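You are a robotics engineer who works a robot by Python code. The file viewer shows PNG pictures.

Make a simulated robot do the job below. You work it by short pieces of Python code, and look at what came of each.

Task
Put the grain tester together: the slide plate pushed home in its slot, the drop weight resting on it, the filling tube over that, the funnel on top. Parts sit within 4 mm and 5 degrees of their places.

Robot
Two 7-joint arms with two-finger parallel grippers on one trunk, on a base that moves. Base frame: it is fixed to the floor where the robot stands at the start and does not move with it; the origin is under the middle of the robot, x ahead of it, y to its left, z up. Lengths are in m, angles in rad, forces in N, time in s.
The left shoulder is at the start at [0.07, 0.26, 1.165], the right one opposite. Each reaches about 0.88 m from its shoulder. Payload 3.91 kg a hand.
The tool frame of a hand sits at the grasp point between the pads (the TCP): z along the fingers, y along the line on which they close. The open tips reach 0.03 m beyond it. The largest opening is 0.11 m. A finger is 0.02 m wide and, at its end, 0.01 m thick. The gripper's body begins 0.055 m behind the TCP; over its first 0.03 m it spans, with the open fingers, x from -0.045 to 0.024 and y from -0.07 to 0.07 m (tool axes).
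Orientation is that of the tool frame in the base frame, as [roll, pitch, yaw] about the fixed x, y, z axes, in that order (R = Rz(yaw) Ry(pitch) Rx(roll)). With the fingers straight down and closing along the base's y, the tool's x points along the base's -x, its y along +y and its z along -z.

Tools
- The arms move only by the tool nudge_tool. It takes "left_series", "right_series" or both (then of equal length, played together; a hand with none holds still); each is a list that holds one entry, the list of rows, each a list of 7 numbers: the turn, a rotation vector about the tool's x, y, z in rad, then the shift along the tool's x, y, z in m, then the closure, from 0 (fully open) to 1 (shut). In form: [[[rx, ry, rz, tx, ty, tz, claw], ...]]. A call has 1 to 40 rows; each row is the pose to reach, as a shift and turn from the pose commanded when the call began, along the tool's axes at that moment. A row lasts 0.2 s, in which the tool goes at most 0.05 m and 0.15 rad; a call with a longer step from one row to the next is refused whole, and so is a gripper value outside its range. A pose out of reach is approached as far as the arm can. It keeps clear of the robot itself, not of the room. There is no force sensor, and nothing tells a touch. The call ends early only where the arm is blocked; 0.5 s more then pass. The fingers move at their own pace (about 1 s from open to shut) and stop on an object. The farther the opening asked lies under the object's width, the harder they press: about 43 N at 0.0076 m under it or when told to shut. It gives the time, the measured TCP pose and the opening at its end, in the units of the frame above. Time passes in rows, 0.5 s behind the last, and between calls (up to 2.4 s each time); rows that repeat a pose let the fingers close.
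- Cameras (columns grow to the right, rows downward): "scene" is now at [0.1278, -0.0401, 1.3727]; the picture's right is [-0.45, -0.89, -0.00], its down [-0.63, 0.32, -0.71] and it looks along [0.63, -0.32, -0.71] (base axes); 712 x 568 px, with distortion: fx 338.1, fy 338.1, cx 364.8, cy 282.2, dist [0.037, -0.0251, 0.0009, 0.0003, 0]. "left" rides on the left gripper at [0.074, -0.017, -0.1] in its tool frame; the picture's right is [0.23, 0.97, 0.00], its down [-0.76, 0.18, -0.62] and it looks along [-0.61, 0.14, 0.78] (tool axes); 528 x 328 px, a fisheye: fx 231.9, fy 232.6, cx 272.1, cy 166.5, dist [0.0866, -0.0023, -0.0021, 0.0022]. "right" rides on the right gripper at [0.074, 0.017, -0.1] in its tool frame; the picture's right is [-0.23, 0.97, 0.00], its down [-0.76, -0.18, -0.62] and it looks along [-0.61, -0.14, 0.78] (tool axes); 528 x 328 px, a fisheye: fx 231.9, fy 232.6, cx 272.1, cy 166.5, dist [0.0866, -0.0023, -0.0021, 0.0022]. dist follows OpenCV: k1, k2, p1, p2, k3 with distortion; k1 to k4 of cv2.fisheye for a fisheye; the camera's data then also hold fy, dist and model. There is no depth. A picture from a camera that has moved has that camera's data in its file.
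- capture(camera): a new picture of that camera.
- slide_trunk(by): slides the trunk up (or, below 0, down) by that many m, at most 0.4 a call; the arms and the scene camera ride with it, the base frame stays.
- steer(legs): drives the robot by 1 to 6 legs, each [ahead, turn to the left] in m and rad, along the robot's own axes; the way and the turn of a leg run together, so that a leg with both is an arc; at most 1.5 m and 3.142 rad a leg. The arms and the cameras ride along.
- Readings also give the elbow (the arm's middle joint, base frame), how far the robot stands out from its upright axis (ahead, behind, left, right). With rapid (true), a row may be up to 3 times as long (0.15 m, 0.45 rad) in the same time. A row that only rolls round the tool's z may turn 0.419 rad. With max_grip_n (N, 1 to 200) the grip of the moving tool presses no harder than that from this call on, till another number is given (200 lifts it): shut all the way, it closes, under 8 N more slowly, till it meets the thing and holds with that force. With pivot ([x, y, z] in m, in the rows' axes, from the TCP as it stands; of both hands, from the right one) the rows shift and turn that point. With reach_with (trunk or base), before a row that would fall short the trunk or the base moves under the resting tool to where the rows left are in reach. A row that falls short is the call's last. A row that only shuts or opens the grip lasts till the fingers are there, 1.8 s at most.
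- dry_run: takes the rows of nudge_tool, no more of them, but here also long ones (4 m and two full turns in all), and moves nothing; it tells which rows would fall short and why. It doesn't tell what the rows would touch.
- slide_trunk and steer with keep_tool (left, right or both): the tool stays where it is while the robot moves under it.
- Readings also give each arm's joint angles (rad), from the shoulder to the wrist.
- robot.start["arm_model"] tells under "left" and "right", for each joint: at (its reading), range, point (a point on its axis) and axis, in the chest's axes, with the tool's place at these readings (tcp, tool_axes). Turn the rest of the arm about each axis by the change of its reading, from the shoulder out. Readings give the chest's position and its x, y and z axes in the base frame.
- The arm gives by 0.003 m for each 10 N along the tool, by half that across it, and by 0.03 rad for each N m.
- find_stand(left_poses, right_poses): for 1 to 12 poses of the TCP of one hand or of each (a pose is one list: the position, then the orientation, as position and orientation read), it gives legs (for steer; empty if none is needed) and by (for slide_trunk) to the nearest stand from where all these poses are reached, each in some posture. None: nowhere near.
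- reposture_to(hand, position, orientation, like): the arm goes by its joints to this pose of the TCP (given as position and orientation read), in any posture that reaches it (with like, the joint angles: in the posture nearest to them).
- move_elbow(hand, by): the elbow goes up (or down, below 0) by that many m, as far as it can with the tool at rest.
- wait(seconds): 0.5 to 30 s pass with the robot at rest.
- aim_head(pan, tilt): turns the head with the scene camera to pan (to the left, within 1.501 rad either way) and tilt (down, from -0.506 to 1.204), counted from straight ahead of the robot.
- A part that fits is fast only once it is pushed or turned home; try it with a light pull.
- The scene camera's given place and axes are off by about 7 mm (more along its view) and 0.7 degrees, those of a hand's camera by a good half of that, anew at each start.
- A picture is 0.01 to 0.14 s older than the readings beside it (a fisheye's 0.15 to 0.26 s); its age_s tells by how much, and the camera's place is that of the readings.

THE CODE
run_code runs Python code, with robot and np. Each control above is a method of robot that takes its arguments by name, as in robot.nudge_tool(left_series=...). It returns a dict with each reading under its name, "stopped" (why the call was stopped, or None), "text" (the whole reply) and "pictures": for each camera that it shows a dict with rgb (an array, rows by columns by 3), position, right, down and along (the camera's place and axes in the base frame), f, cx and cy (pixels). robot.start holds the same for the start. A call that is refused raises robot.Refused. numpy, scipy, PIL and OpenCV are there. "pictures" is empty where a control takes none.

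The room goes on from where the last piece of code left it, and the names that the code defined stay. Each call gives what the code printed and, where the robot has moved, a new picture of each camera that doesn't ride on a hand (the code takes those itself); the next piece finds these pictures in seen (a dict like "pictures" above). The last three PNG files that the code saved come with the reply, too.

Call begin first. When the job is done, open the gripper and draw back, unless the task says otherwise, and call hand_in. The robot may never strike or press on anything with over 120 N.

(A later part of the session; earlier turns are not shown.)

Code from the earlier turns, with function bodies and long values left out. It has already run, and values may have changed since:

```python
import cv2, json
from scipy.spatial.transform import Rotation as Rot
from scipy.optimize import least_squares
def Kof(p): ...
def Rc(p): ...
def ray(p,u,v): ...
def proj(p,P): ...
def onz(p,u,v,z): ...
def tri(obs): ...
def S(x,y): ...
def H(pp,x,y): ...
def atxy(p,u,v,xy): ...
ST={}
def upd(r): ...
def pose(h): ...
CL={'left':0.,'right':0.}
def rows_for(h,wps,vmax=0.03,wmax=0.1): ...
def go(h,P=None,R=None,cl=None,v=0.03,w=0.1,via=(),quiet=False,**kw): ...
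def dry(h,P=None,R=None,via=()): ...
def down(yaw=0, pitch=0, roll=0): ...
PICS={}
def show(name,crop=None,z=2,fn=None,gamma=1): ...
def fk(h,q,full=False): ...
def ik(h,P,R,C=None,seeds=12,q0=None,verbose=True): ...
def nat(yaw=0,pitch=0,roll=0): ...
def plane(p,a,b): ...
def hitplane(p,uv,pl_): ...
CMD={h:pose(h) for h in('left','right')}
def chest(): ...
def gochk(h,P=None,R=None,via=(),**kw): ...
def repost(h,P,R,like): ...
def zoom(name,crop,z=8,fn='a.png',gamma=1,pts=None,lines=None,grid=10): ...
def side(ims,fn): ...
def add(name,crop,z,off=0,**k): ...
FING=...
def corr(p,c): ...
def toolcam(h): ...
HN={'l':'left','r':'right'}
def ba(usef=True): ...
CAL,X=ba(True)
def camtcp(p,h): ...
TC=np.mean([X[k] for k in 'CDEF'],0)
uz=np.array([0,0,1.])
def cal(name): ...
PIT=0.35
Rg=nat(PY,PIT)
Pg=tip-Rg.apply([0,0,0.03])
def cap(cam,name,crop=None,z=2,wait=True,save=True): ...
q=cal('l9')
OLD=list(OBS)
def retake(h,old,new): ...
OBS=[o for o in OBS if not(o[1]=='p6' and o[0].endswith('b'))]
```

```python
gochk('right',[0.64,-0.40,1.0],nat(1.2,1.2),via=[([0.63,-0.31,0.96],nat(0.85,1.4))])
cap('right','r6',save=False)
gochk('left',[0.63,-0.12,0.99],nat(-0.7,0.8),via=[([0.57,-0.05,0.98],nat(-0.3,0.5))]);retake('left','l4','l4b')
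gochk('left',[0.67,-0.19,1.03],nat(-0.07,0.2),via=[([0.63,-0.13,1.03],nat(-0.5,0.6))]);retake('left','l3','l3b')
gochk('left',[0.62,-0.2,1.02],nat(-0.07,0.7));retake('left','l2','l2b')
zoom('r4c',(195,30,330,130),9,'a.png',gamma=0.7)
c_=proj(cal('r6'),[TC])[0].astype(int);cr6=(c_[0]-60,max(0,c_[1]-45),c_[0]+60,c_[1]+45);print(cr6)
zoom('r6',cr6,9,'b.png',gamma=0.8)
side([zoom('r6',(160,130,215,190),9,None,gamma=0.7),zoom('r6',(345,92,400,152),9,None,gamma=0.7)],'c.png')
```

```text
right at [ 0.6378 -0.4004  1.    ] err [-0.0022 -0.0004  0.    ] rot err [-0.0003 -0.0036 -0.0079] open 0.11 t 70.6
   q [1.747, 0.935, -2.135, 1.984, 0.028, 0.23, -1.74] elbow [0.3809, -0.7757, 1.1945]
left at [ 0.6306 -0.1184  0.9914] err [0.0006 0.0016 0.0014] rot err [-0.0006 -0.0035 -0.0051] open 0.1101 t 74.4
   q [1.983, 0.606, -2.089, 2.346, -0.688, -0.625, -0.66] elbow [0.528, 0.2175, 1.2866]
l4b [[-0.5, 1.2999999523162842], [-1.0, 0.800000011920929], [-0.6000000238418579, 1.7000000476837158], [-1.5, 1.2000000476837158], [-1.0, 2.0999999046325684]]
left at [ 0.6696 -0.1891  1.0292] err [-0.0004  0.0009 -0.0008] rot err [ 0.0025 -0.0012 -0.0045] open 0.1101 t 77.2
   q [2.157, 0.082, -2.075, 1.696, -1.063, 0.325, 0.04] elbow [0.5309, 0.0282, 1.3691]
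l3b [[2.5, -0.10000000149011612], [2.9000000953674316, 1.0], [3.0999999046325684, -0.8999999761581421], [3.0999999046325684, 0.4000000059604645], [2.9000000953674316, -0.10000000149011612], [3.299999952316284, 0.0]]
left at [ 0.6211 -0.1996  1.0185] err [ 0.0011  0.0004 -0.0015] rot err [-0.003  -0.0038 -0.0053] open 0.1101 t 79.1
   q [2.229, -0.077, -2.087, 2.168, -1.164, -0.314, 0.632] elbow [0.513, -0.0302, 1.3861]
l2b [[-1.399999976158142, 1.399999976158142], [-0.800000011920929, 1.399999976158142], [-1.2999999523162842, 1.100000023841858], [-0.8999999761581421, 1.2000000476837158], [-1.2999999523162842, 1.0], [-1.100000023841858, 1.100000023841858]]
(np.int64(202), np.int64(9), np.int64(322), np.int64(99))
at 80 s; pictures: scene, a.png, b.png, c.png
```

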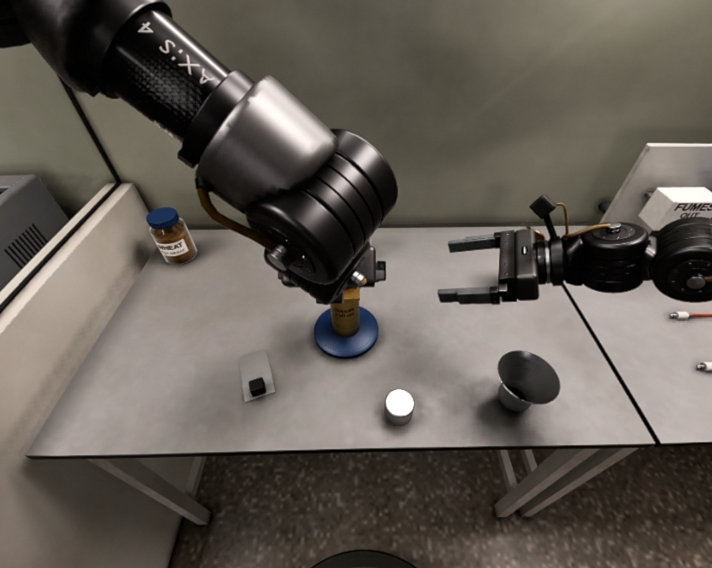

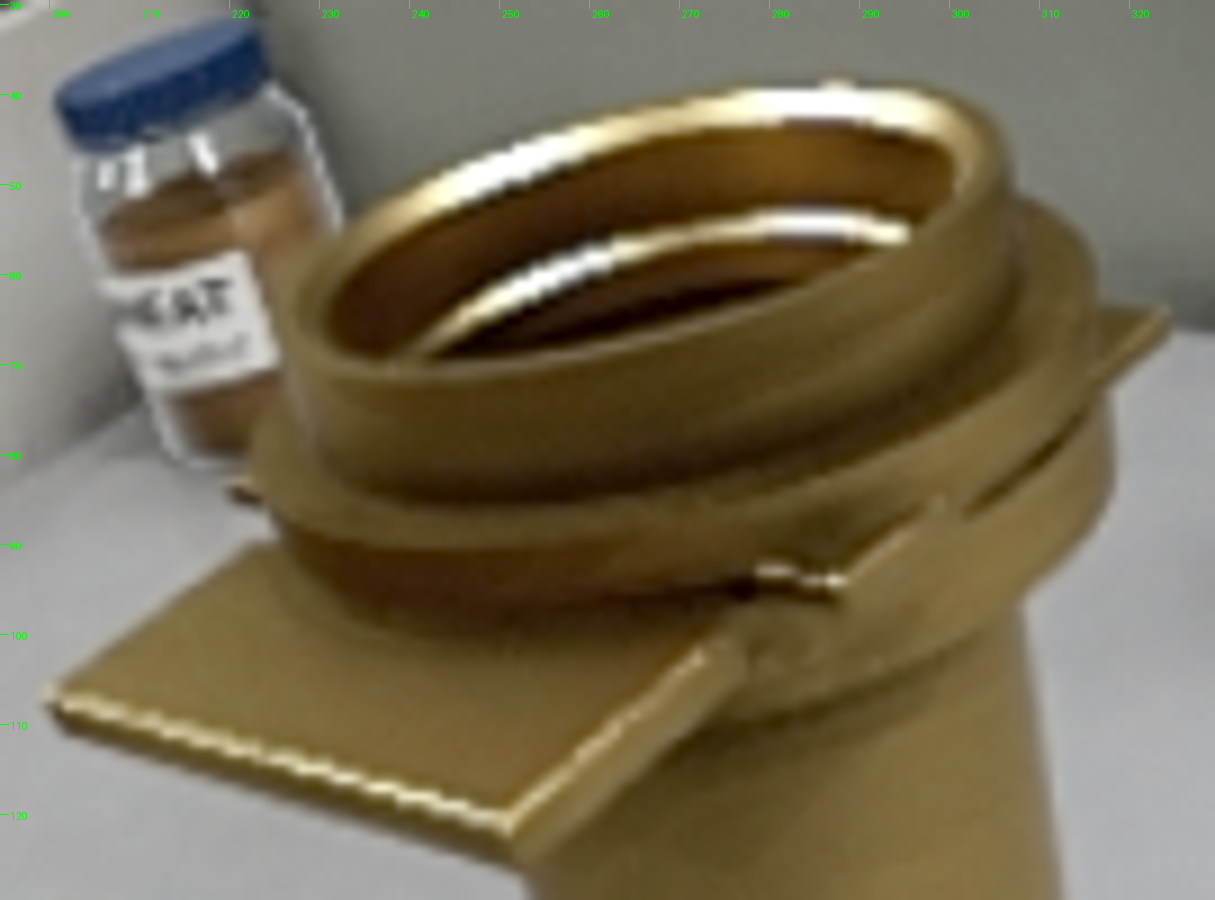

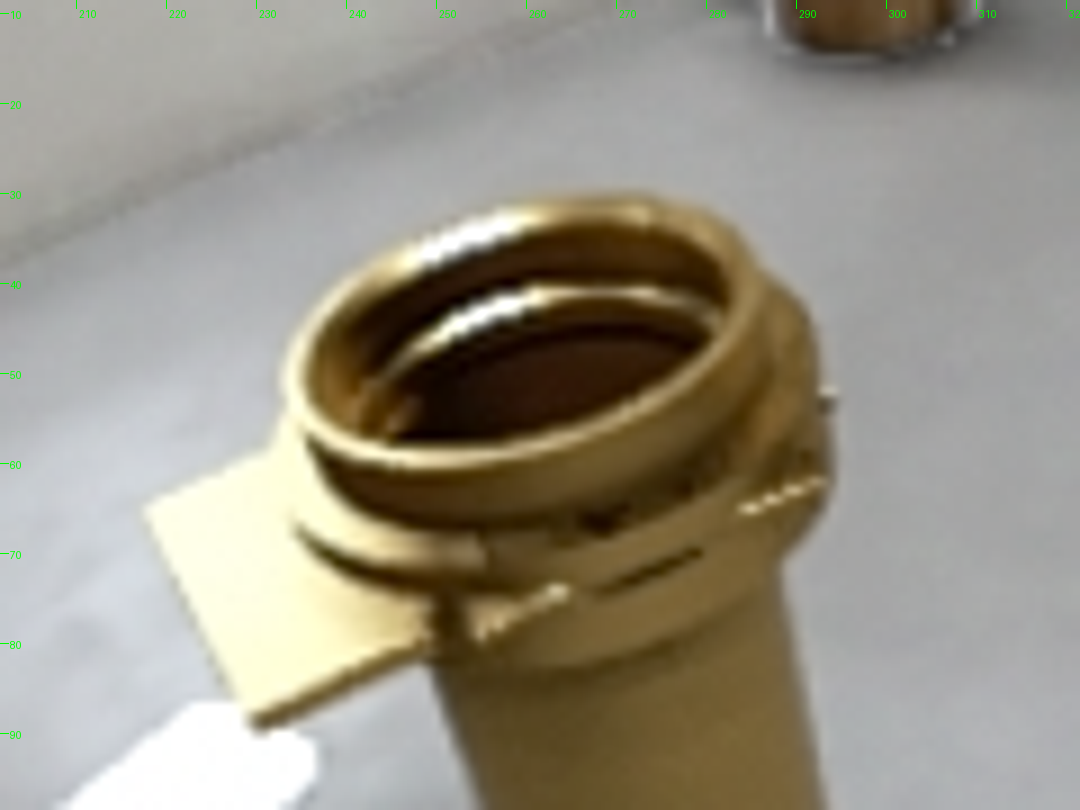

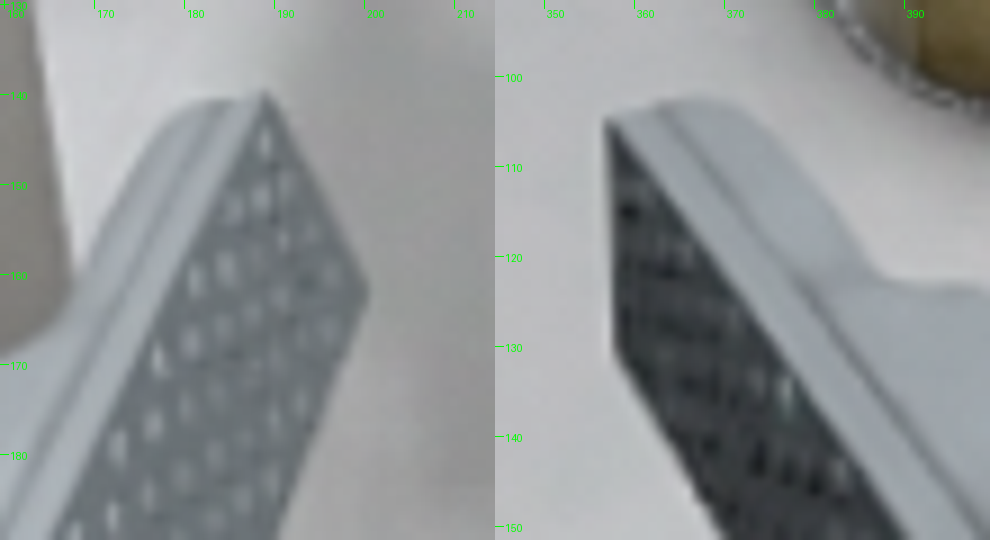

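```python
add('r4c',(195,30),9,A=(44,692),B=(508,826),C=(226,478),D=(842,582),F=(1172,313))
add('r6',(202,9),9,A=(143,510),B=(252,714),D=(478,634),F=(826,481))
FING['right']=[((0.01,-.055,.03),(160+266/9-.5,130+89/9-.5)),((-0.01,-.055,.03),(160+370/9-.5,130+293/9-.5)),((0.01,.055,.03),(345+(605-495)/9-.5,92+116/9-.5)),((-0.01,.055,.03),(345+(615-495)/9-.5,92+352/9-.5))]
import inspect
def ba(usef=True):
    names=sorted({o[1] for o in OBS});names=[n for n in names if sum(o[1]==n for o in OBS)>1];OB=[o for o in OBS if o[1] in names];pics=sorted({o[0] for o in OB})
    X0=[tri([(PICS[o[0]],o[2],o[3]) for o in OB if o[1]==n])[0] for n in names]
    x0=np.r_[np.zeros(12+6*len(pics)+2),np.ravel(X0)];k0=12+6*len(pics)
    def f(x):
        c={'l':x[:6],'r':x[6:12]};X=x[k0+2:].reshape(-1,3);res=[]
        for i,pn in enumerate(pics):
            q=corr(PICS[pn],c[pn[0]]+x[12+6*i:18+6*i]);ob=[o for o in OB if o[0]==pn]
            res.append((proj(q,X[[names.index(o[1]) for o in ob]])-np.array([o[2:] for o in ob])).ravel()/0.5)
        if usef:
          for h in FING:
            q=corr(toolcam(h),c[h[0]]);Pf=np.array([a for a,b in FING[h]]);Pf=Pf+np.c_[np.sign(Pf[:,0])*x[k0],0*Pf[:,0],np.ones(len(Pf))*x[k0+1]]
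            res.append((proj(q,Pf)-np.array([b for a,b in FING[h]])).ravel()/0.7)
        res.append(x[:12]/np.tile([.003]*3+[.006]*3,2));res.append(x[12:k0]/np.tile([.0006]*3+[.0012]*3,len(pics)));res.append(x[k0:k0+2]/0.001)
        return np.concatenate(res)
    r=least_squares(f,x0,x_scale=0.001);x=r.x;cov=np.linalg.inv(r.jac.T@r.jac);sd=np.sqrt(np.diag(cov))
    print('cost',r.cost,'dof',len(r.fun)-len(x),'L',x[:6],'sd',sd[:6],'\nR',x[6:12],'sd',sd[6:12],'fing',x[k0:k0+2])
    X=dict(zip(names,x[k0+2:].reshape(-1,3)))
    for n,s in zip(names,sd[k0+2:].reshape(-1,3)):print(n,X[n],s)
    print('max res px',np.abs(r.fun[:2*len(OB)]).max()*.5)
    global PC
    PC={pn:x[12+6*i:18+6*i] for i,pn in enumerate(pics)}
    return {'left':x[:6],'right':x[6:12]},X
CAL,X=ba(False);CAL,X=ba(True)
def cal(name): return corr(PICS[name],CAL[HN[name[0]]]+PC.get(name,0)) if name[0] in 'lr' else PICS[name]
TC=np.mean([X[k] for k in 'CDEF'],0);print(TC)
ang=lambda d:np.arctan2(d[1],d[0])
print(ang(X['E']-X['C']),ang(X['F']-X['D']),ang(X['A']-X['B'])-np.pi/2,ang(X['C']-X['D'])-np.pi/2,ang(X['E']-X['F'])-np.pi/2,ang(TC-(X['A']+X['B'])/2),'plate',ang(X['p4']-X['p5']),ang(X['p1']-X['p4'])-np.pi/2,np.linalg.norm(X['p1']-X['p4']))
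def circ(c,r,z=None,n=60):
    t=np.linspace(0,2*np.pi,n);return np.c_[c[0]+r*np.cos(t),c[1]+r*np.sin(t),np.full(n,c[2] if z is None else z)]
```

```text
cost 42.666785192210135 dof 88 L [ 0.0035  0.0011 -0.0021 -0.0034  0.0006 -0.0018] sd [0.0012 0.0012 0.0016 0.0049 0.0047 0.0044] 
R [ 0.0006 -0.0007 -0.0001 -0.0039  0.0043  0.0053] sd [0.0011 0.0015 0.0015 0.0034 0.0029 0.0046] fing [0. 0.]
A [ 0.6502 -0.1778  0.9327] [0.0008 0.0009 0.0012]
B [ 0.6468 -0.2373  0.9323] [0.0008 0.0008 0.0012]
C [ 0.6826 -0.1717  0.9356] [0.0008 0.0009 0.0012]
D [ 0.6779 -0.2468  0.9355] [0.0008 0.0008 0.0012]
E [ 0.7332 -0.1743  0.936 ] [0.0009 0.0009 0.0015]
F [ 0.729  -0.2502  0.935 ] [0.0008 0.0009 0.0013]
k [ 0.5843 -0.0387  0.7806] [0.0009 0.0009 0.0018]
p1 [0.6528 0.0096 0.7576] [0.001  0.001  0.0026]
p2 [0.6637 0.0033 0.7589] [0.0009 0.001  0.0019]
p3 [ 0.6746 -0.033   0.7579] [0.0009 0.0009 0.0017]
p4 [ 0.6685 -0.0436  0.758 ] [0.0009 0.0009 0.0016]
p5 [ 0.579  -0.0704  0.7579] [0.0009 0.0009 0.0015]
max res px 2.0299914059588673
cost 49.9002187851989 dof 104 L [ 0.0015  0.0034 -0.0025  0.0005  0.0015 -0.0015] sd [0.0008 0.0009 0.0008 0.0044 0.0045 0.003 ] 
R [-0.0006 -0.0017  0.001  -0.0035  0.0023  0.0046] sd [0.0005 0.0008 0.0008 0.0031 0.0025 0.003 ] fing [-0.0004  0.0003]
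A [ 0.6492 -0.1761  0.9332] [0.0005 0.0005 0.0006]
B [ 0.6459 -0.2356  0.9328] [0.0005 0.0005 0.0005]
C [ 0.6816 -0.1699  0.9361] [0.0005 0.0005 0.0007]
D [ 0.6769 -0.2451  0.936 ] [0.0004 0.0005 0.0005]
E [ 0.7323 -0.1725  0.9365] [0.0006 0.0005 0.0011]
F [ 0.728  -0.2484  0.9355] [0.0005 0.0005 0.0006]
k [ 0.5827 -0.0373  0.7816] [0.0006 0.0005 0.0016]
p1 [0.6513 0.011  0.7585] [0.0007 0.0006 0.0024]
p2 [0.6622 0.0047 0.76  ] [0.0006 0.0006 0.0017]
p3 [ 0.6732 -0.0316  0.759 ] [0.0006 0.0005 0.0014]
p4 [ 0.667  -0.0423  0.7592] [0.0005 0.0005 0.0013]
p5 [ 0.5776 -0.069   0.7591] [0.0006 0.0006 0.0011]
max res px 2.153460610104048
[ 0.7047 -0.209   0.936 ]
-0.05133831581078678 -0.06556166531492319 -0.05618306573595788 -0.06241970072167802 -0.056087538878441645 -0.054688173845776296 plate 0.2897967832477485 0.28651792593117764 0.055528861028641324
at 80 s; pictures: none, as the robot has not moved
```

```python
TY=-0.057;ZL=0.933
ux=np.array([np.cos(TY),np.sin(TY),0]);uy=np.array([-np.sin(TY),np.cos(TY),0])
PY=0.288
px=np.array([np.cos(PY),np.sin(PY),0]);py=np.array([-np.sin(PY),np.cos(PY),0])
Rg=nat(PY,PIT);K=np.array([0.5827,-0.0373,0.759])
tip=K+0.002*px+0.0065*uz
Pg=tip-Rg.apply([0,0,0.03]);print(Pg)
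gochk('left',Pg+[0,0,0.04],Rg,via=[([0.575,-0.06,1.02],nat(0.1,0.5))])
gochk('left',Pg+[0,0,0.012],Rg,cl=0.6,v=0.007)
gochk('left',Pg,Rg,v=0.004)
cap('left','l10',save=False);q=cal('l10')
zoom('l10',(190,0,360,170),6,'a.png',gamma=0.7,pts=proj(q,[X[k] for k in['p1','p2','p3','p4','p5','k']]))
cap('right','r7',save=False);c_=proj(cal('r7'),[K])[0].astype(int)
zoom('r7',(c_[0]-50,c_[1]-40,c_[0]+50,c_[1]+30),9,'b.png',gamma=0.8)
```

```text
[ 0.5748 -0.0397  0.7937]
left at [ 0.5737 -0.0392  0.8368] err [-0.0011  0.0005  0.0031] rot err [-0.0027 -0.0029 -0.0032] open 0.1101 t 82.4
   q [1.805, 0.258, -2.285, 2.253, -1.141, -0.475, 0.723] elbow [0.5808, 0.0925, 1.2356]
left at [ 0.5735 -0.0378  0.8081] err [-0.0013  0.0019  0.0024] rot err [-0.0023 -0.0007 -0.0009] open 0.0446 t 83.6
   q [1.7, 0.283, -2.25, 2.197, -1.183, -0.536, 0.681] elbow [0.5861, 0.1012, 1.1944]
left at [ 0.5751 -0.0377  0.7941] err [0.0003 0.002  0.0004] rot err [-0.0023 -0.0007 -0.0009] open 0.0446 t 84.5
   q [1.669, 0.286, -2.258, 2.173, -1.173, -0.56, 0.658] elbow [0.5853, 0.1033, 1.1843]
at 86 s; pictures: scene, a.png, b.png
```

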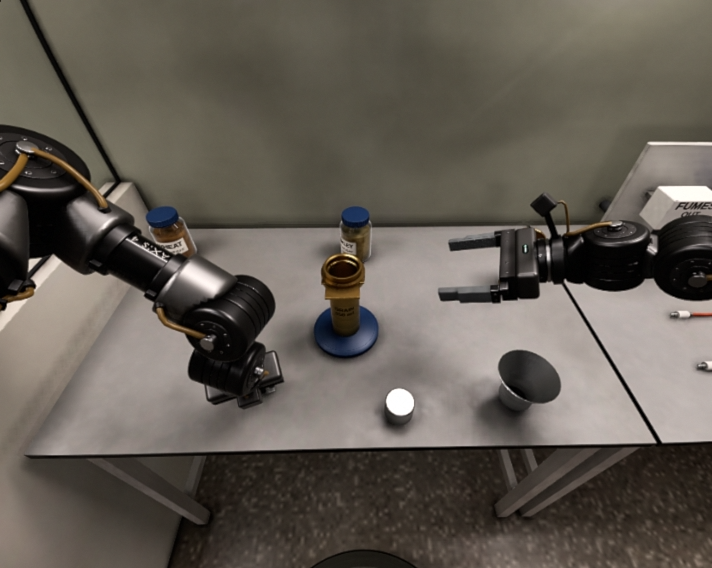

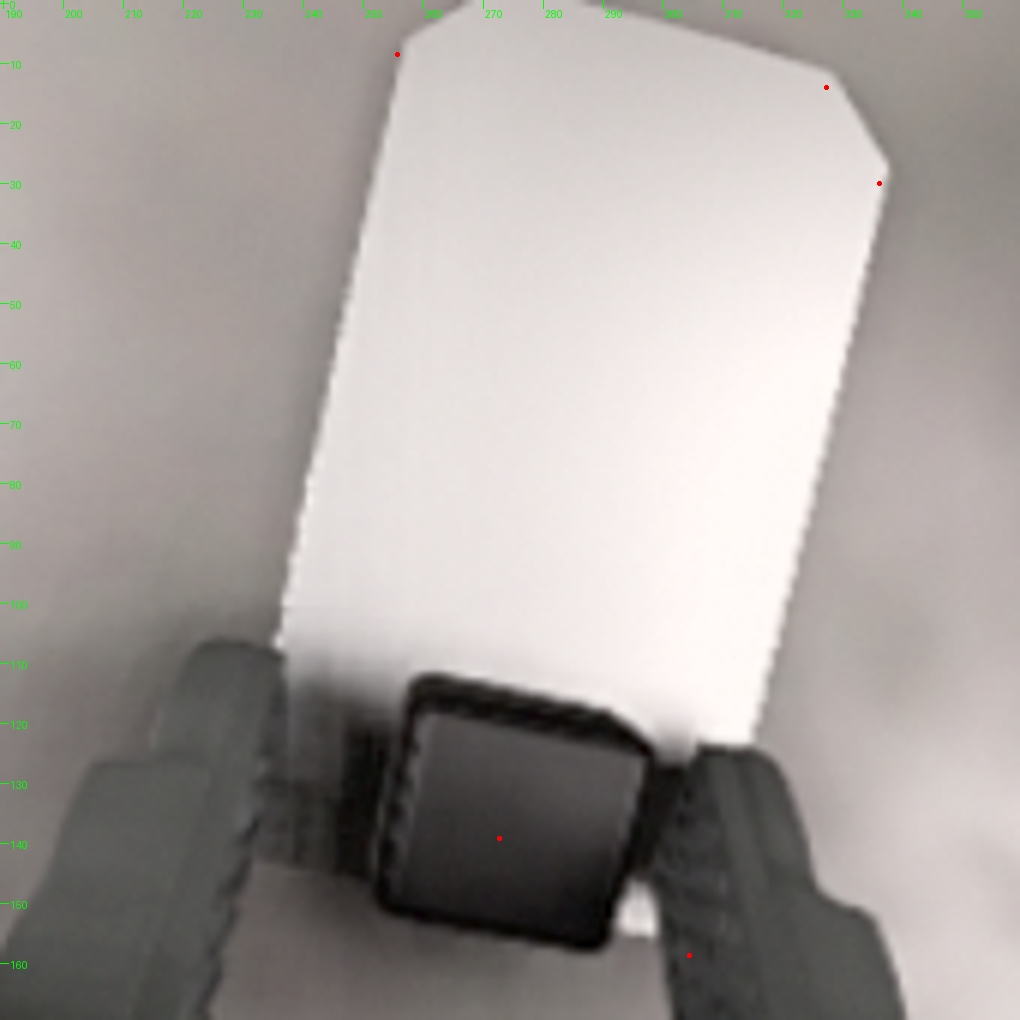

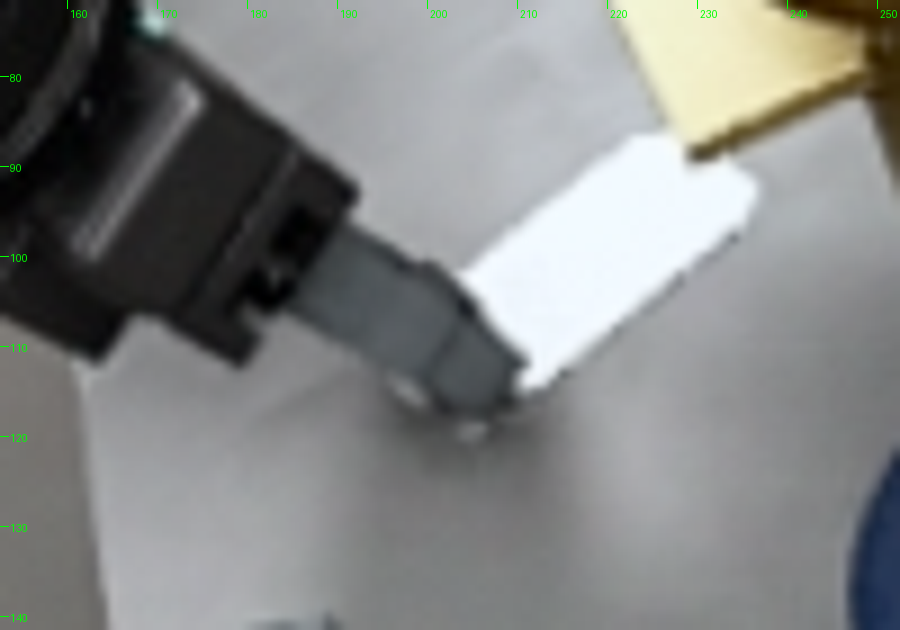

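```python
def grip(h,cl,n=2,**kw):
    r=upd(robot.nudge_tool(**{h+'_series':[[[0,0,0,0,0,0,cl]]*n]},**kw));CL[h]=cl
    print(h,'open',ST[h+'_opening'],pose(h)[0],r['stopped'])
go('left',Pg-0.002*py+0.0005*uz,Rg)
grip('left',1.0,3,max_grip_n=25)
cap('left','l11',save=False);zoom('l11',(190,0,360,170),6,'a.png',gamma=0.7)
GP=pose('left')
go('left',CMD['left'][0]+[0,0,0.04],v=0.01)
cap('left','l12',save=False);zoom('l12',(190,0,360,170),6,'b.png',gamma=0.7)
```

```text
left at [ 0.5767 -0.0379  0.7939] err [ 0.0014  0.0037 -0.0003] rot err [-0.0005 -0.0002 -0.0002] open 0.0446 t 86.1
left open 0.0252 [ 0.5763 -0.0384  0.7936] None
left at [ 0.5742 -0.0405  0.834 ] err [-0.0011  0.0011 -0.0002] rot err [-0.0005 -0.0002 -0.0022] open 0.0252 t 89.4
at 90 s; pictures: scene, a.png, b.png
```

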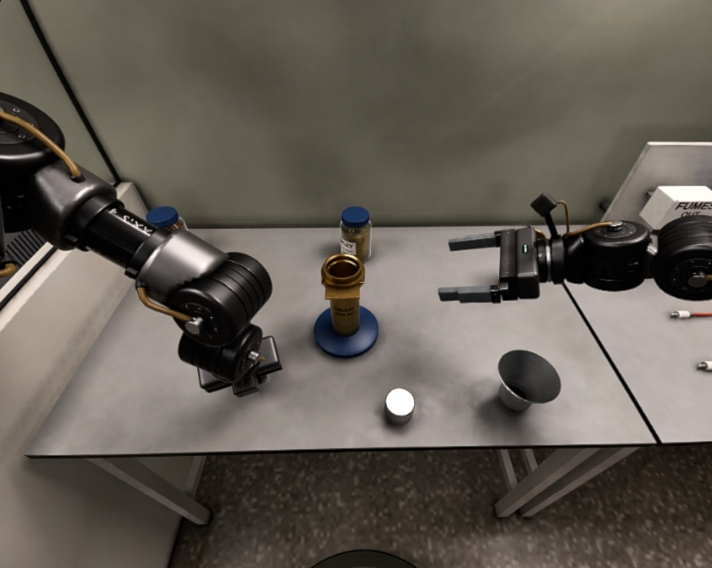

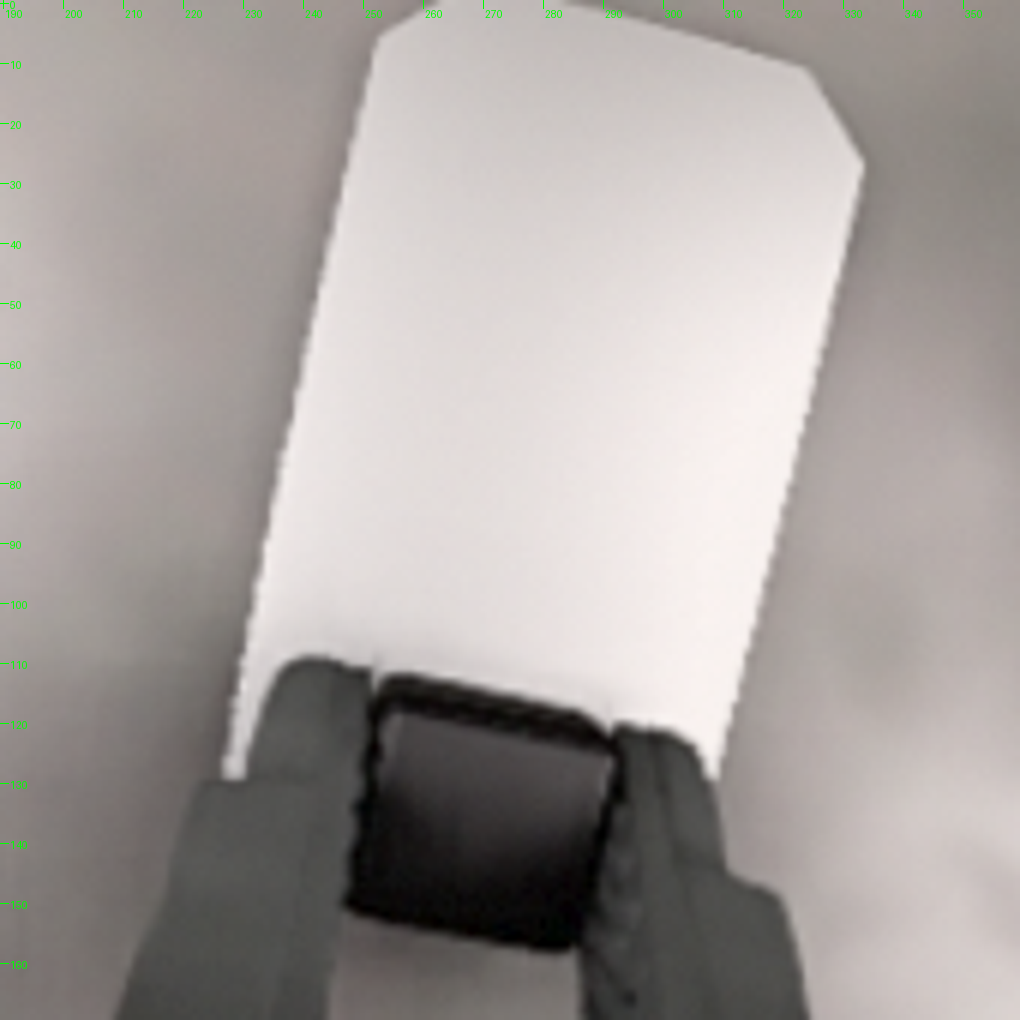

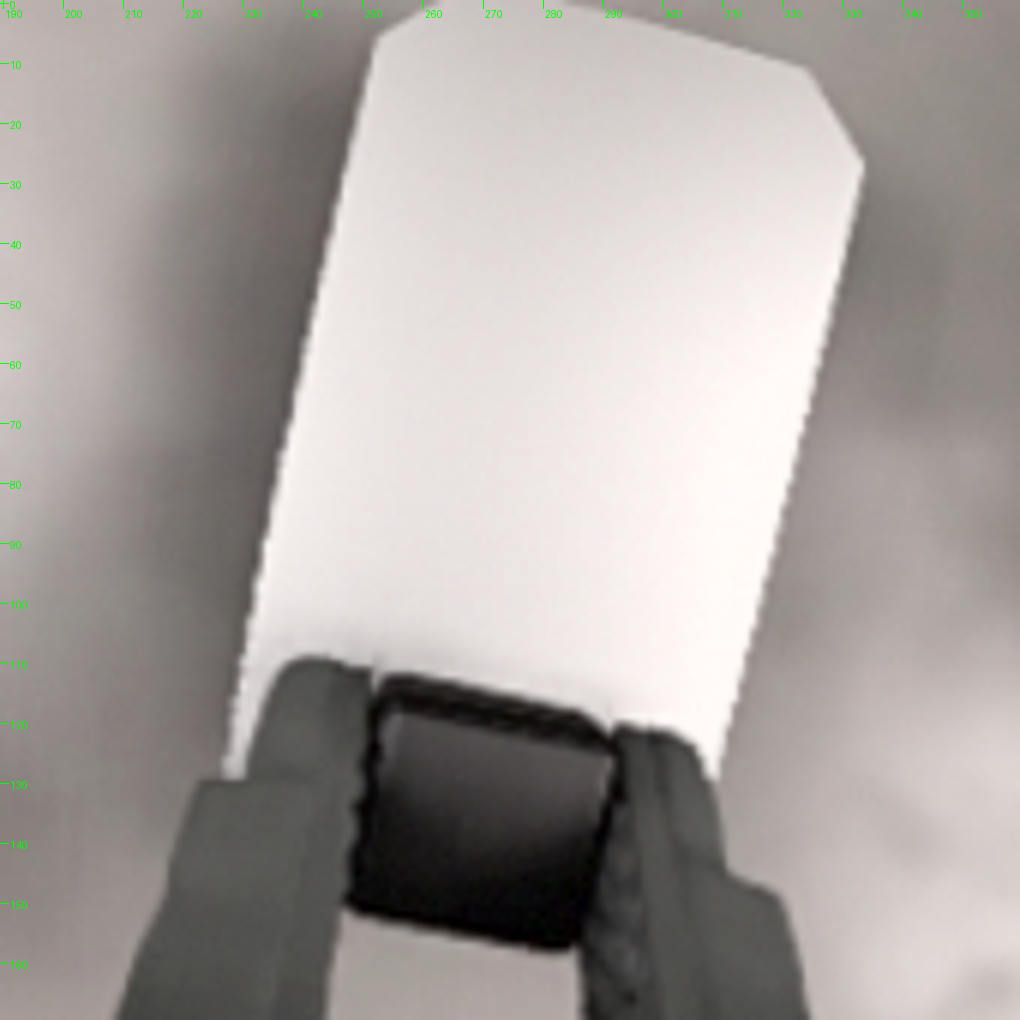

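```python
def zp(crop,z,x,y,off=0): return ((x-off)/z+crop[0]-.5,y/z+crop[1]-.5)
q=cal('l11');Pc,Rr=camtcp(PICS['l11'],'left');print(Pc,GP[0],(Rr*GP[1].inv()).as_rotvec())
pw={k:onz(q,*zp((190,0),6,*v),0.759) for k,v in dict(p1=(378,38),p3=(808,68),p4=(865,163),el=(222,775),er=(719,775)).items()}
for k in pw:print(k,pw[k])
print('width',np.linalg.norm(pw['p1']-pw['p4']),np.dot(pw['el']-pw['er'],py),'yaw',ang(pw['p1']-pw['el']),ang(pw['p4']-pw['er']),ang(pw['p1']-pw['p4'])-np.pi/2)
pyaw=(ang(pw['p1']-pw['el'])+ang(pw['p4']-pw['er']))/2
pxx=np.array([np.cos(pyaw),np.sin(pyaw),0]);mid=(pw['p1']+pw['p4'])/2;nose=mid+pxx*np.dot(pw['p3']-mid,pxx)
NT=Rr.inv().apply(nose-Pc);RPT=Rr.inv()*Rot.from_euler('z',pyaw);print(NT,RPT.as_euler('xyz'))
def platepose(s,lat,dz,dyaw=0,dip=0):
    # nose (top face) at s along slot from tester centre
    Rp=Rot.from_euler('z',TY+dyaw)*Rot.from_euler('y',dip);R=Rp*RPT.inv()
    n=np.r_[TC[:2],ZL+0.002]+s*ux+lat*uy+dz*uz
    return n-R.apply(NT),R
P,R=platepose(-0.075,0,0.02);print(P)
gochk('left',P,R,via=[([0.555,-0.06,0.98],CMD['left'][1])],v=0.025)
gochk('right',[0.66,-0.31,0.915],nat(1.4,1.45))
P,R=platepose(-0.05,0,0.006)
gochk('left',P,R,v=0.006)
cap('left','l13');cap('right','r8')
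```

```text
[ 0.5756 -0.0395  0.793 ] [ 0.5763 -0.0384  0.7936] [-0.0024 -0.0002 -0.0028]
p1 [0.651  0.0108 0.759 ]
p3 [ 0.6727 -0.031   0.759 ]
p4 [ 0.6669 -0.0418  0.759 ]
el [ 0.5714 -0.0118  0.759 ]
er [ 0.5981 -0.0623  0.759 ]
width 0.0549601889604655 0.055976563626661646 yaw 0.2767288583639168 0.2891873543936077 0.29401704615915314
[0.0782 0.0004 0.0647] [-3.1394 -0.3496  0.0022]
[ 0.5344 -0.199   0.989 ]
left at [ 0.5355 -0.201   0.9885] err [ 0.0011 -0.002  -0.0005] rot err [-0.0015 -0.0024  0.0034] open 0.0 t 92.8
   q [2.157, -0.04, -1.934, 2.234, -1.143, -0.031, 0.686] elbow [0.5226, -0.021, 1.3745]
right at [ 0.6584 -0.3101  0.9171] err [-0.0016 -0.0001  0.0021] rot err [-0.0017 -0.0046 -0.0003] open 0.11 t 94.4
   q [1.358, 0.656, -2.032, 1.632, 0.332, 0.485, -1.873] elbow [0.4545, -0.701, 1.0918]
left at [ 0.5605 -0.2006  0.9753] err [ 0.0012 -0.0002  0.0003] rot err [-0.0016 -0.0034  0.0024] open 0.0 t 95.9
   q [2.108, -0.014, -1.976, 2.164, -1.136, -0.061, 0.59] elbow [0.535, -0.0086, 1.354]
at 97 s; pictures: scene, l13.png, r8.png
```

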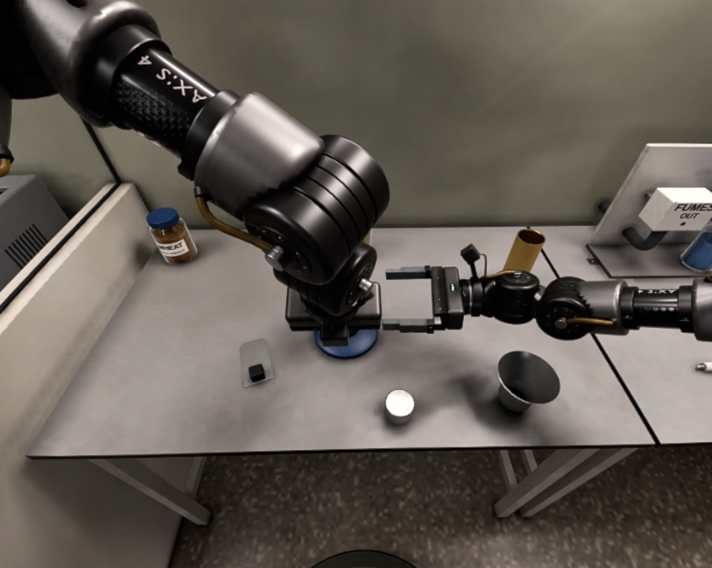

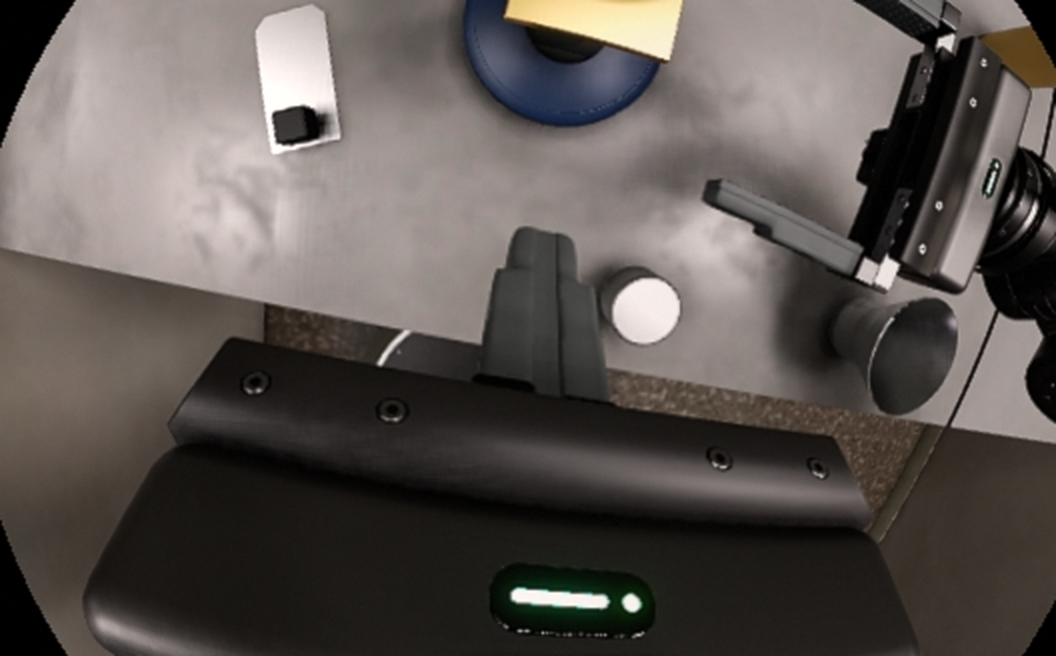

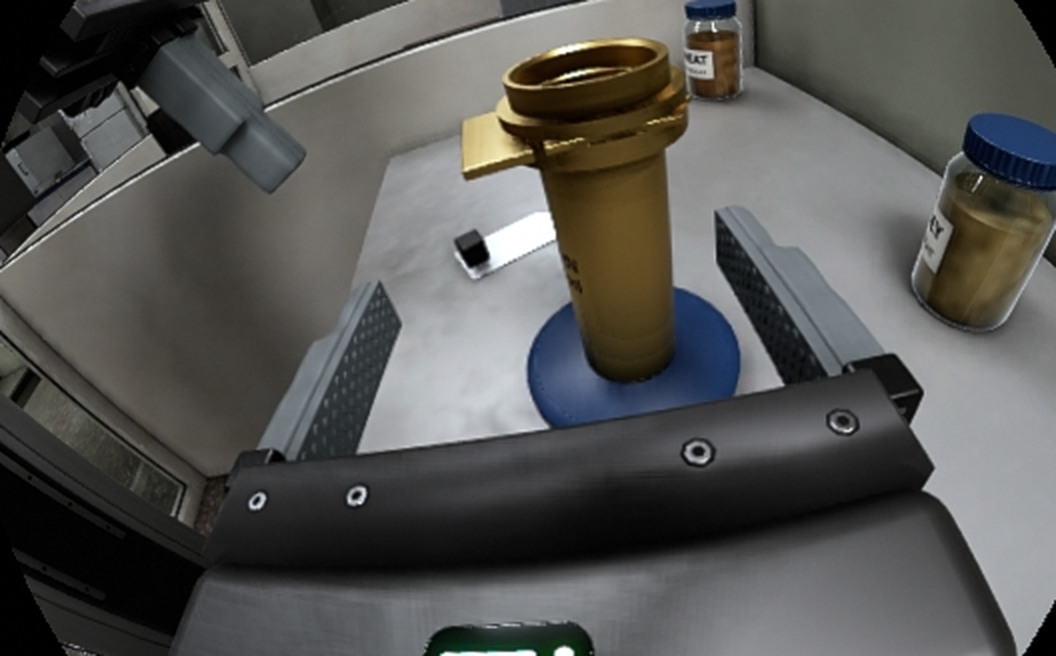

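```python
q=cal('l13')
a=onz(q,272/2,153/2,0.759);b=onz(q,340/2,139/2,0.759);k=onz(q,291/2,125/2,0.781);print(a,b,k,ang(a-b)-np.pi/2)
print(tri([(q,291/2,125/2),(cal('r8'),469/2,240/2)]))
Rh=nat(ang(a-b)-np.pi/2,PIT)
Ph=np.r_[k[:2],0.759+0.04]-Rh.apply([0,0,0.03])
gochk('left',Ph,Rh,via=[([0.55,-0.19,0.99],CMD['left'][1]),([0.57,-0.04,0.96],Rh)],cl=0.55,v=0.025)
cap('left','l14',save=False);zoom('l14',(190,0,360,170),6,'a.png',gamma=0.7)
```

```text
[ 0.5923 -0.0114  0.759 ] [ 0.6063 -0.0638  0.759 ] [ 0.6122 -0.0351  0.781 ] 0.2615637139707758
(array([ 0.6125, -0.0368,  0.7848]), [0.0006, 0.0006])
left at [ 0.6019 -0.0368  0.8272] err [-0.0003  0.001   0.    ] rot err [-0.0008  0.0008 -0.0048] open 0.0491 t 100.1
   q [1.747, 0.333, -2.22, 2.14, -1.154, -0.463, 0.532] elbow [0.5786, 0.1206, 1.2135]
at 101 s; pictures: scene, a.png
```

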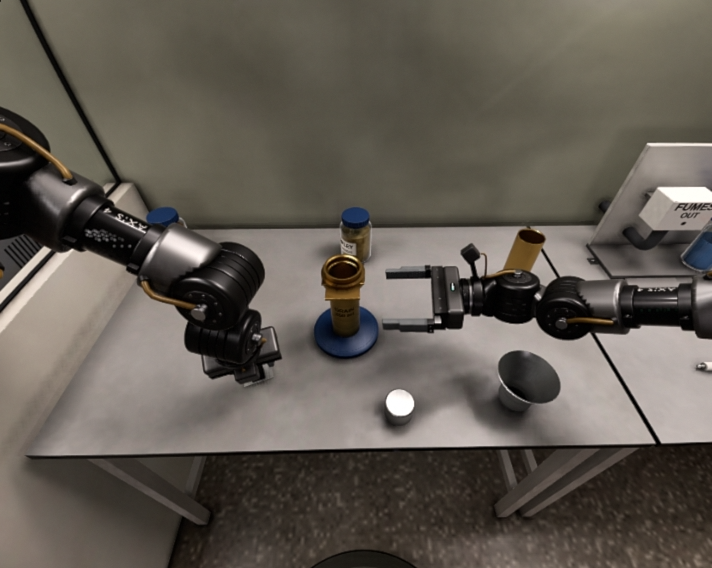

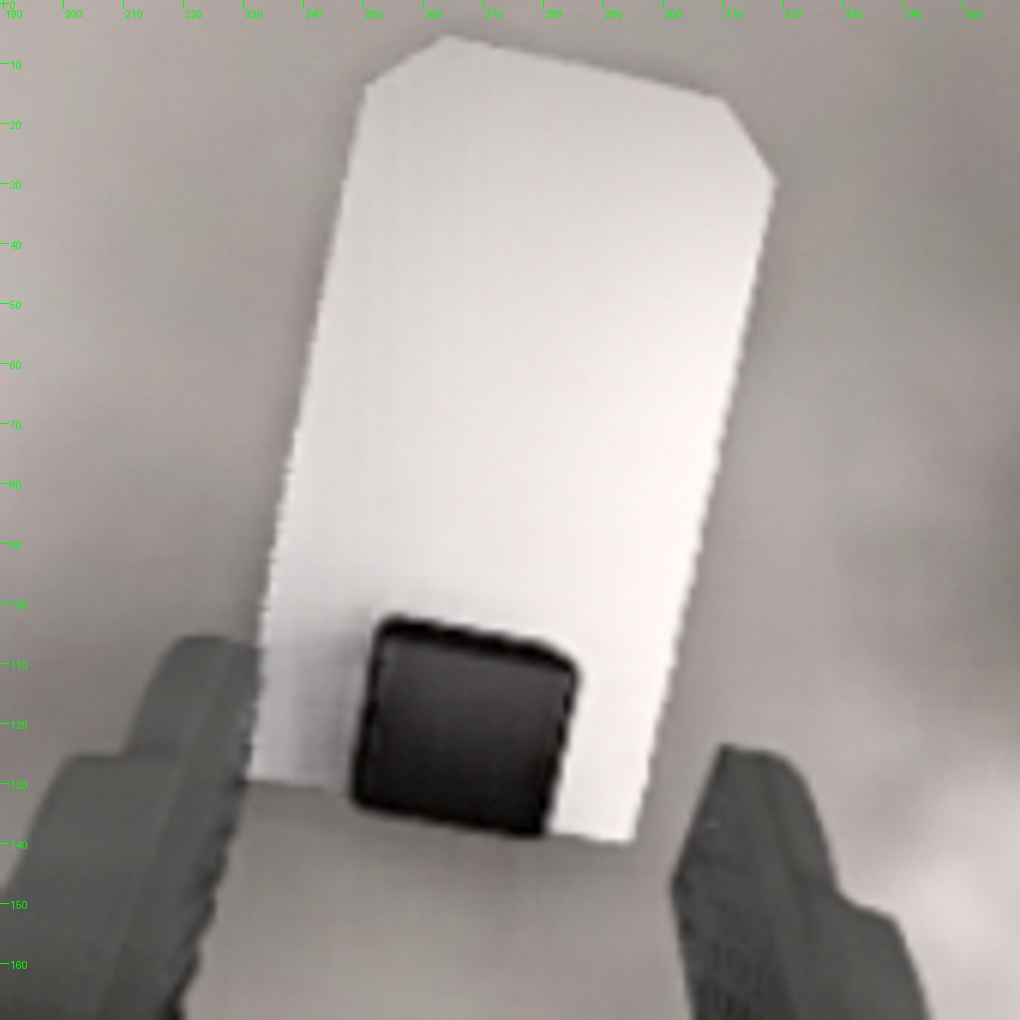

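```python
q=cal('l14')
pw={k:onz(q,*zp((190,0),6,*v),0.759) for k,v in dict(p1=(367,88),p2=(447,35),p3=(725,100),p4=(778,181),p5=(634,844),el=(250,775)).items()}
K=onz(q,*zp((190,0),6,466,733),0.7816);K[2]=0.759
PY=np.mean([ang(pw['p1']-pw['el']),ang(pw['p4']-pw['p5']),ang(pw['p1']-pw['p4'])-np.pi/2]);print(K,PY,np.linalg.norm(pw['p1']-pw['p4']),np.linalg.norm(pw['p5']-pw['p4']))
px=np.array([np.cos(PY),np.sin(PY),0]);py=np.array([-np.sin(PY),np.cos(PY),0])
Rg=nat(PY,PIT)
Pg=K+0.004*px+0.0055*uz-Rg.apply([0,0,0.03])-0.001*py
gochk('left',Pg+[0,0,0.012],Rg,cl=0.6,v=0.007)
gochk('left',Pg,Rg,v=0.004)
cap('left','l15',save=False);zoom('l15',(190,0,360,170),6,'a.png',gamma=0.7)
```

```text
[ 0.6138 -0.032   0.759 ] 0.28639230758341316 0.05543560637772197 0.09314998496879012
left at [ 0.6067 -0.0326  0.8056] err [-0.0014  0.0021  0.0009] rot err [-0.002   0.0015 -0.0019] open 0.0441 t 101.8
   q [1.693, 0.34, -2.232, 2.082, -1.131, -0.494, 0.503] elbow [0.5807, 0.1255, 1.1969]
left at [ 0.6066 -0.0328  0.7942] err [-0.0015  0.0019  0.0015] rot err [-0.0023  0.0025  0.0001] open 0.0441 t 102.9
   q [1.656, 0.349, -2.213, 2.065, -1.145, -0.515, 0.485] elbow [0.5808, 0.1258, 1.1789]
at 103 s; pictures: scene, a.png
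```

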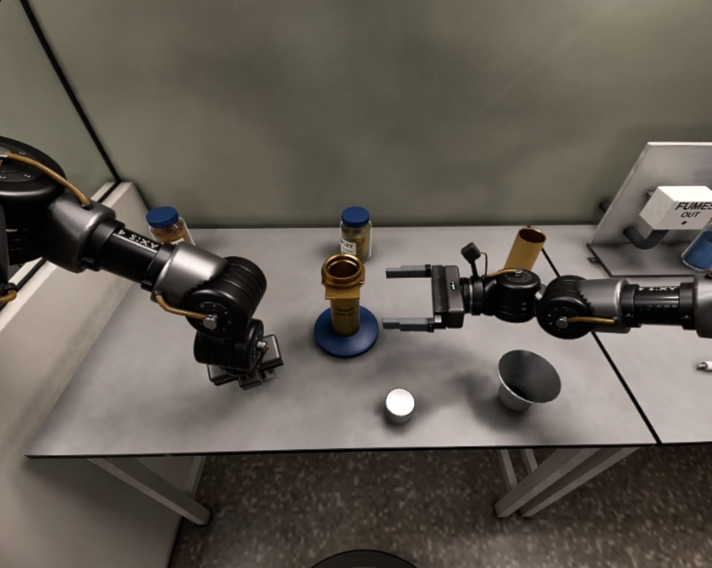

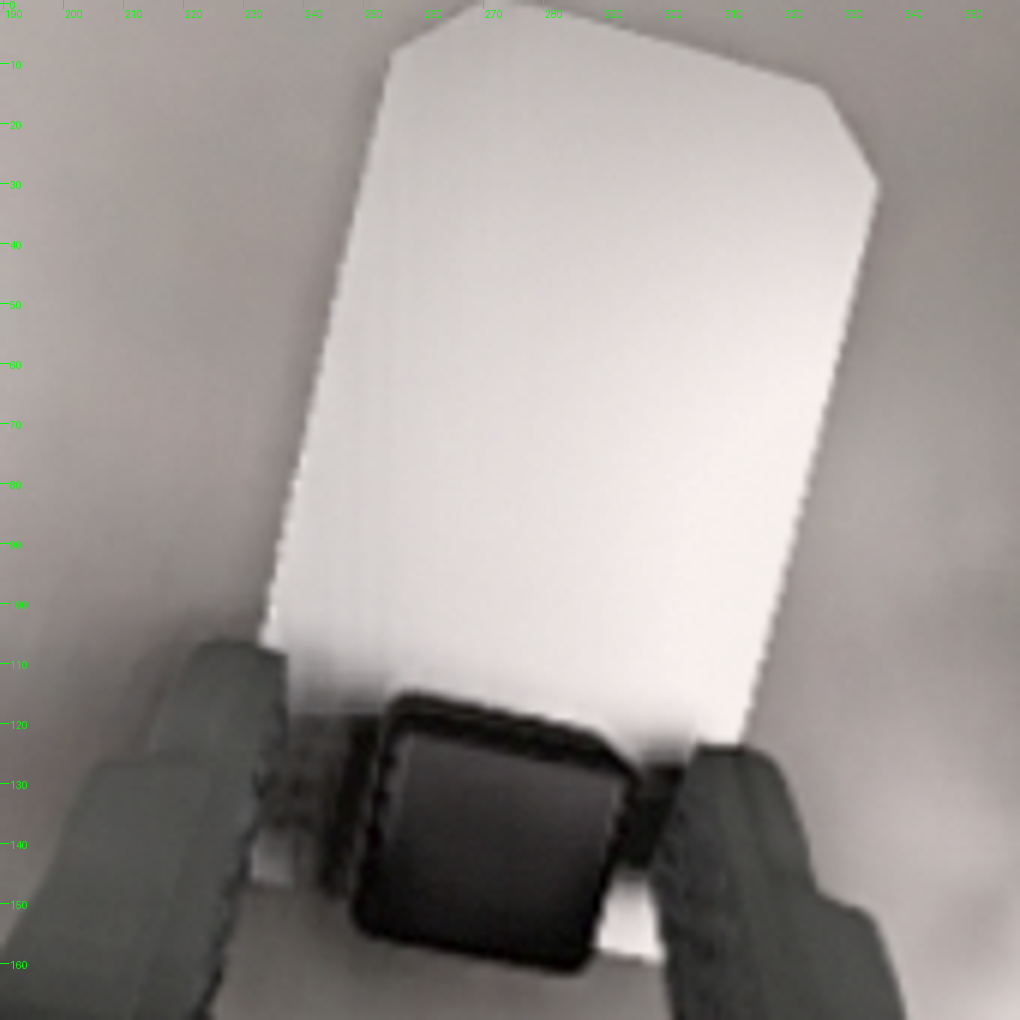

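```python
go('left',Pg-0.001*py-0.0007*uz,Rg)
grip('left',1.0,3,max_grip_n=200)
cap('left','l16',save=False);zoom('l16',(190,0,360,170),6,'a.png',gamma=0.7)
P0=CMD['left'][0].copy()
go('left',P0+[0,0,0.015],v=0.005)
upd(robot.wait(seconds=3));print(ST['left_opening'])
go('left',P0+[-0.04,0,0.02],v=0.02)
go('left',P0+[-0.02,0,0.015],v=0.02)
cap('left','l17',save=False);zoom('l17',(190,0,360,170),6,'b.png',gamma=0.7)
cap('right','r9',save=False);c_=proj(cal('r9'),[K])[0].astype(int)
zoom('r9',(c_[0]-60,c_[1]-50,c_[0]+50,c_[1]+30),9,'c.png',gamma=0.8)
```

```text
left at [ 0.6087 -0.0342  0.7935] err [0.0003 0.0015 0.0015] rot err [-0.002   0.0015  0.0001] open 0.0443 t 103.8
left open 0.0253 [ 0.6089 -0.0345  0.7935] None
left at [ 0.6093 -0.0347  0.8073] err [0.0009 0.001  0.0003] rot err [-0.      0.0021  0.0008] open 0.0253 t 106.1
0.0253
left at [ 0.5677 -0.0349  0.8133] err [-0.0007  0.0008  0.0013] rot err [-0.      0.0021 -0.0012] open 0.0253 t 110.1
left at [ 0.5872 -0.0349  0.8099] err [-0.0012  0.0008  0.0029] rot err [-0.      0.0021 -0.0012] open 0.0253 t 110.9
at 112 s; pictures: scene, a.png, b.png, c.png
```

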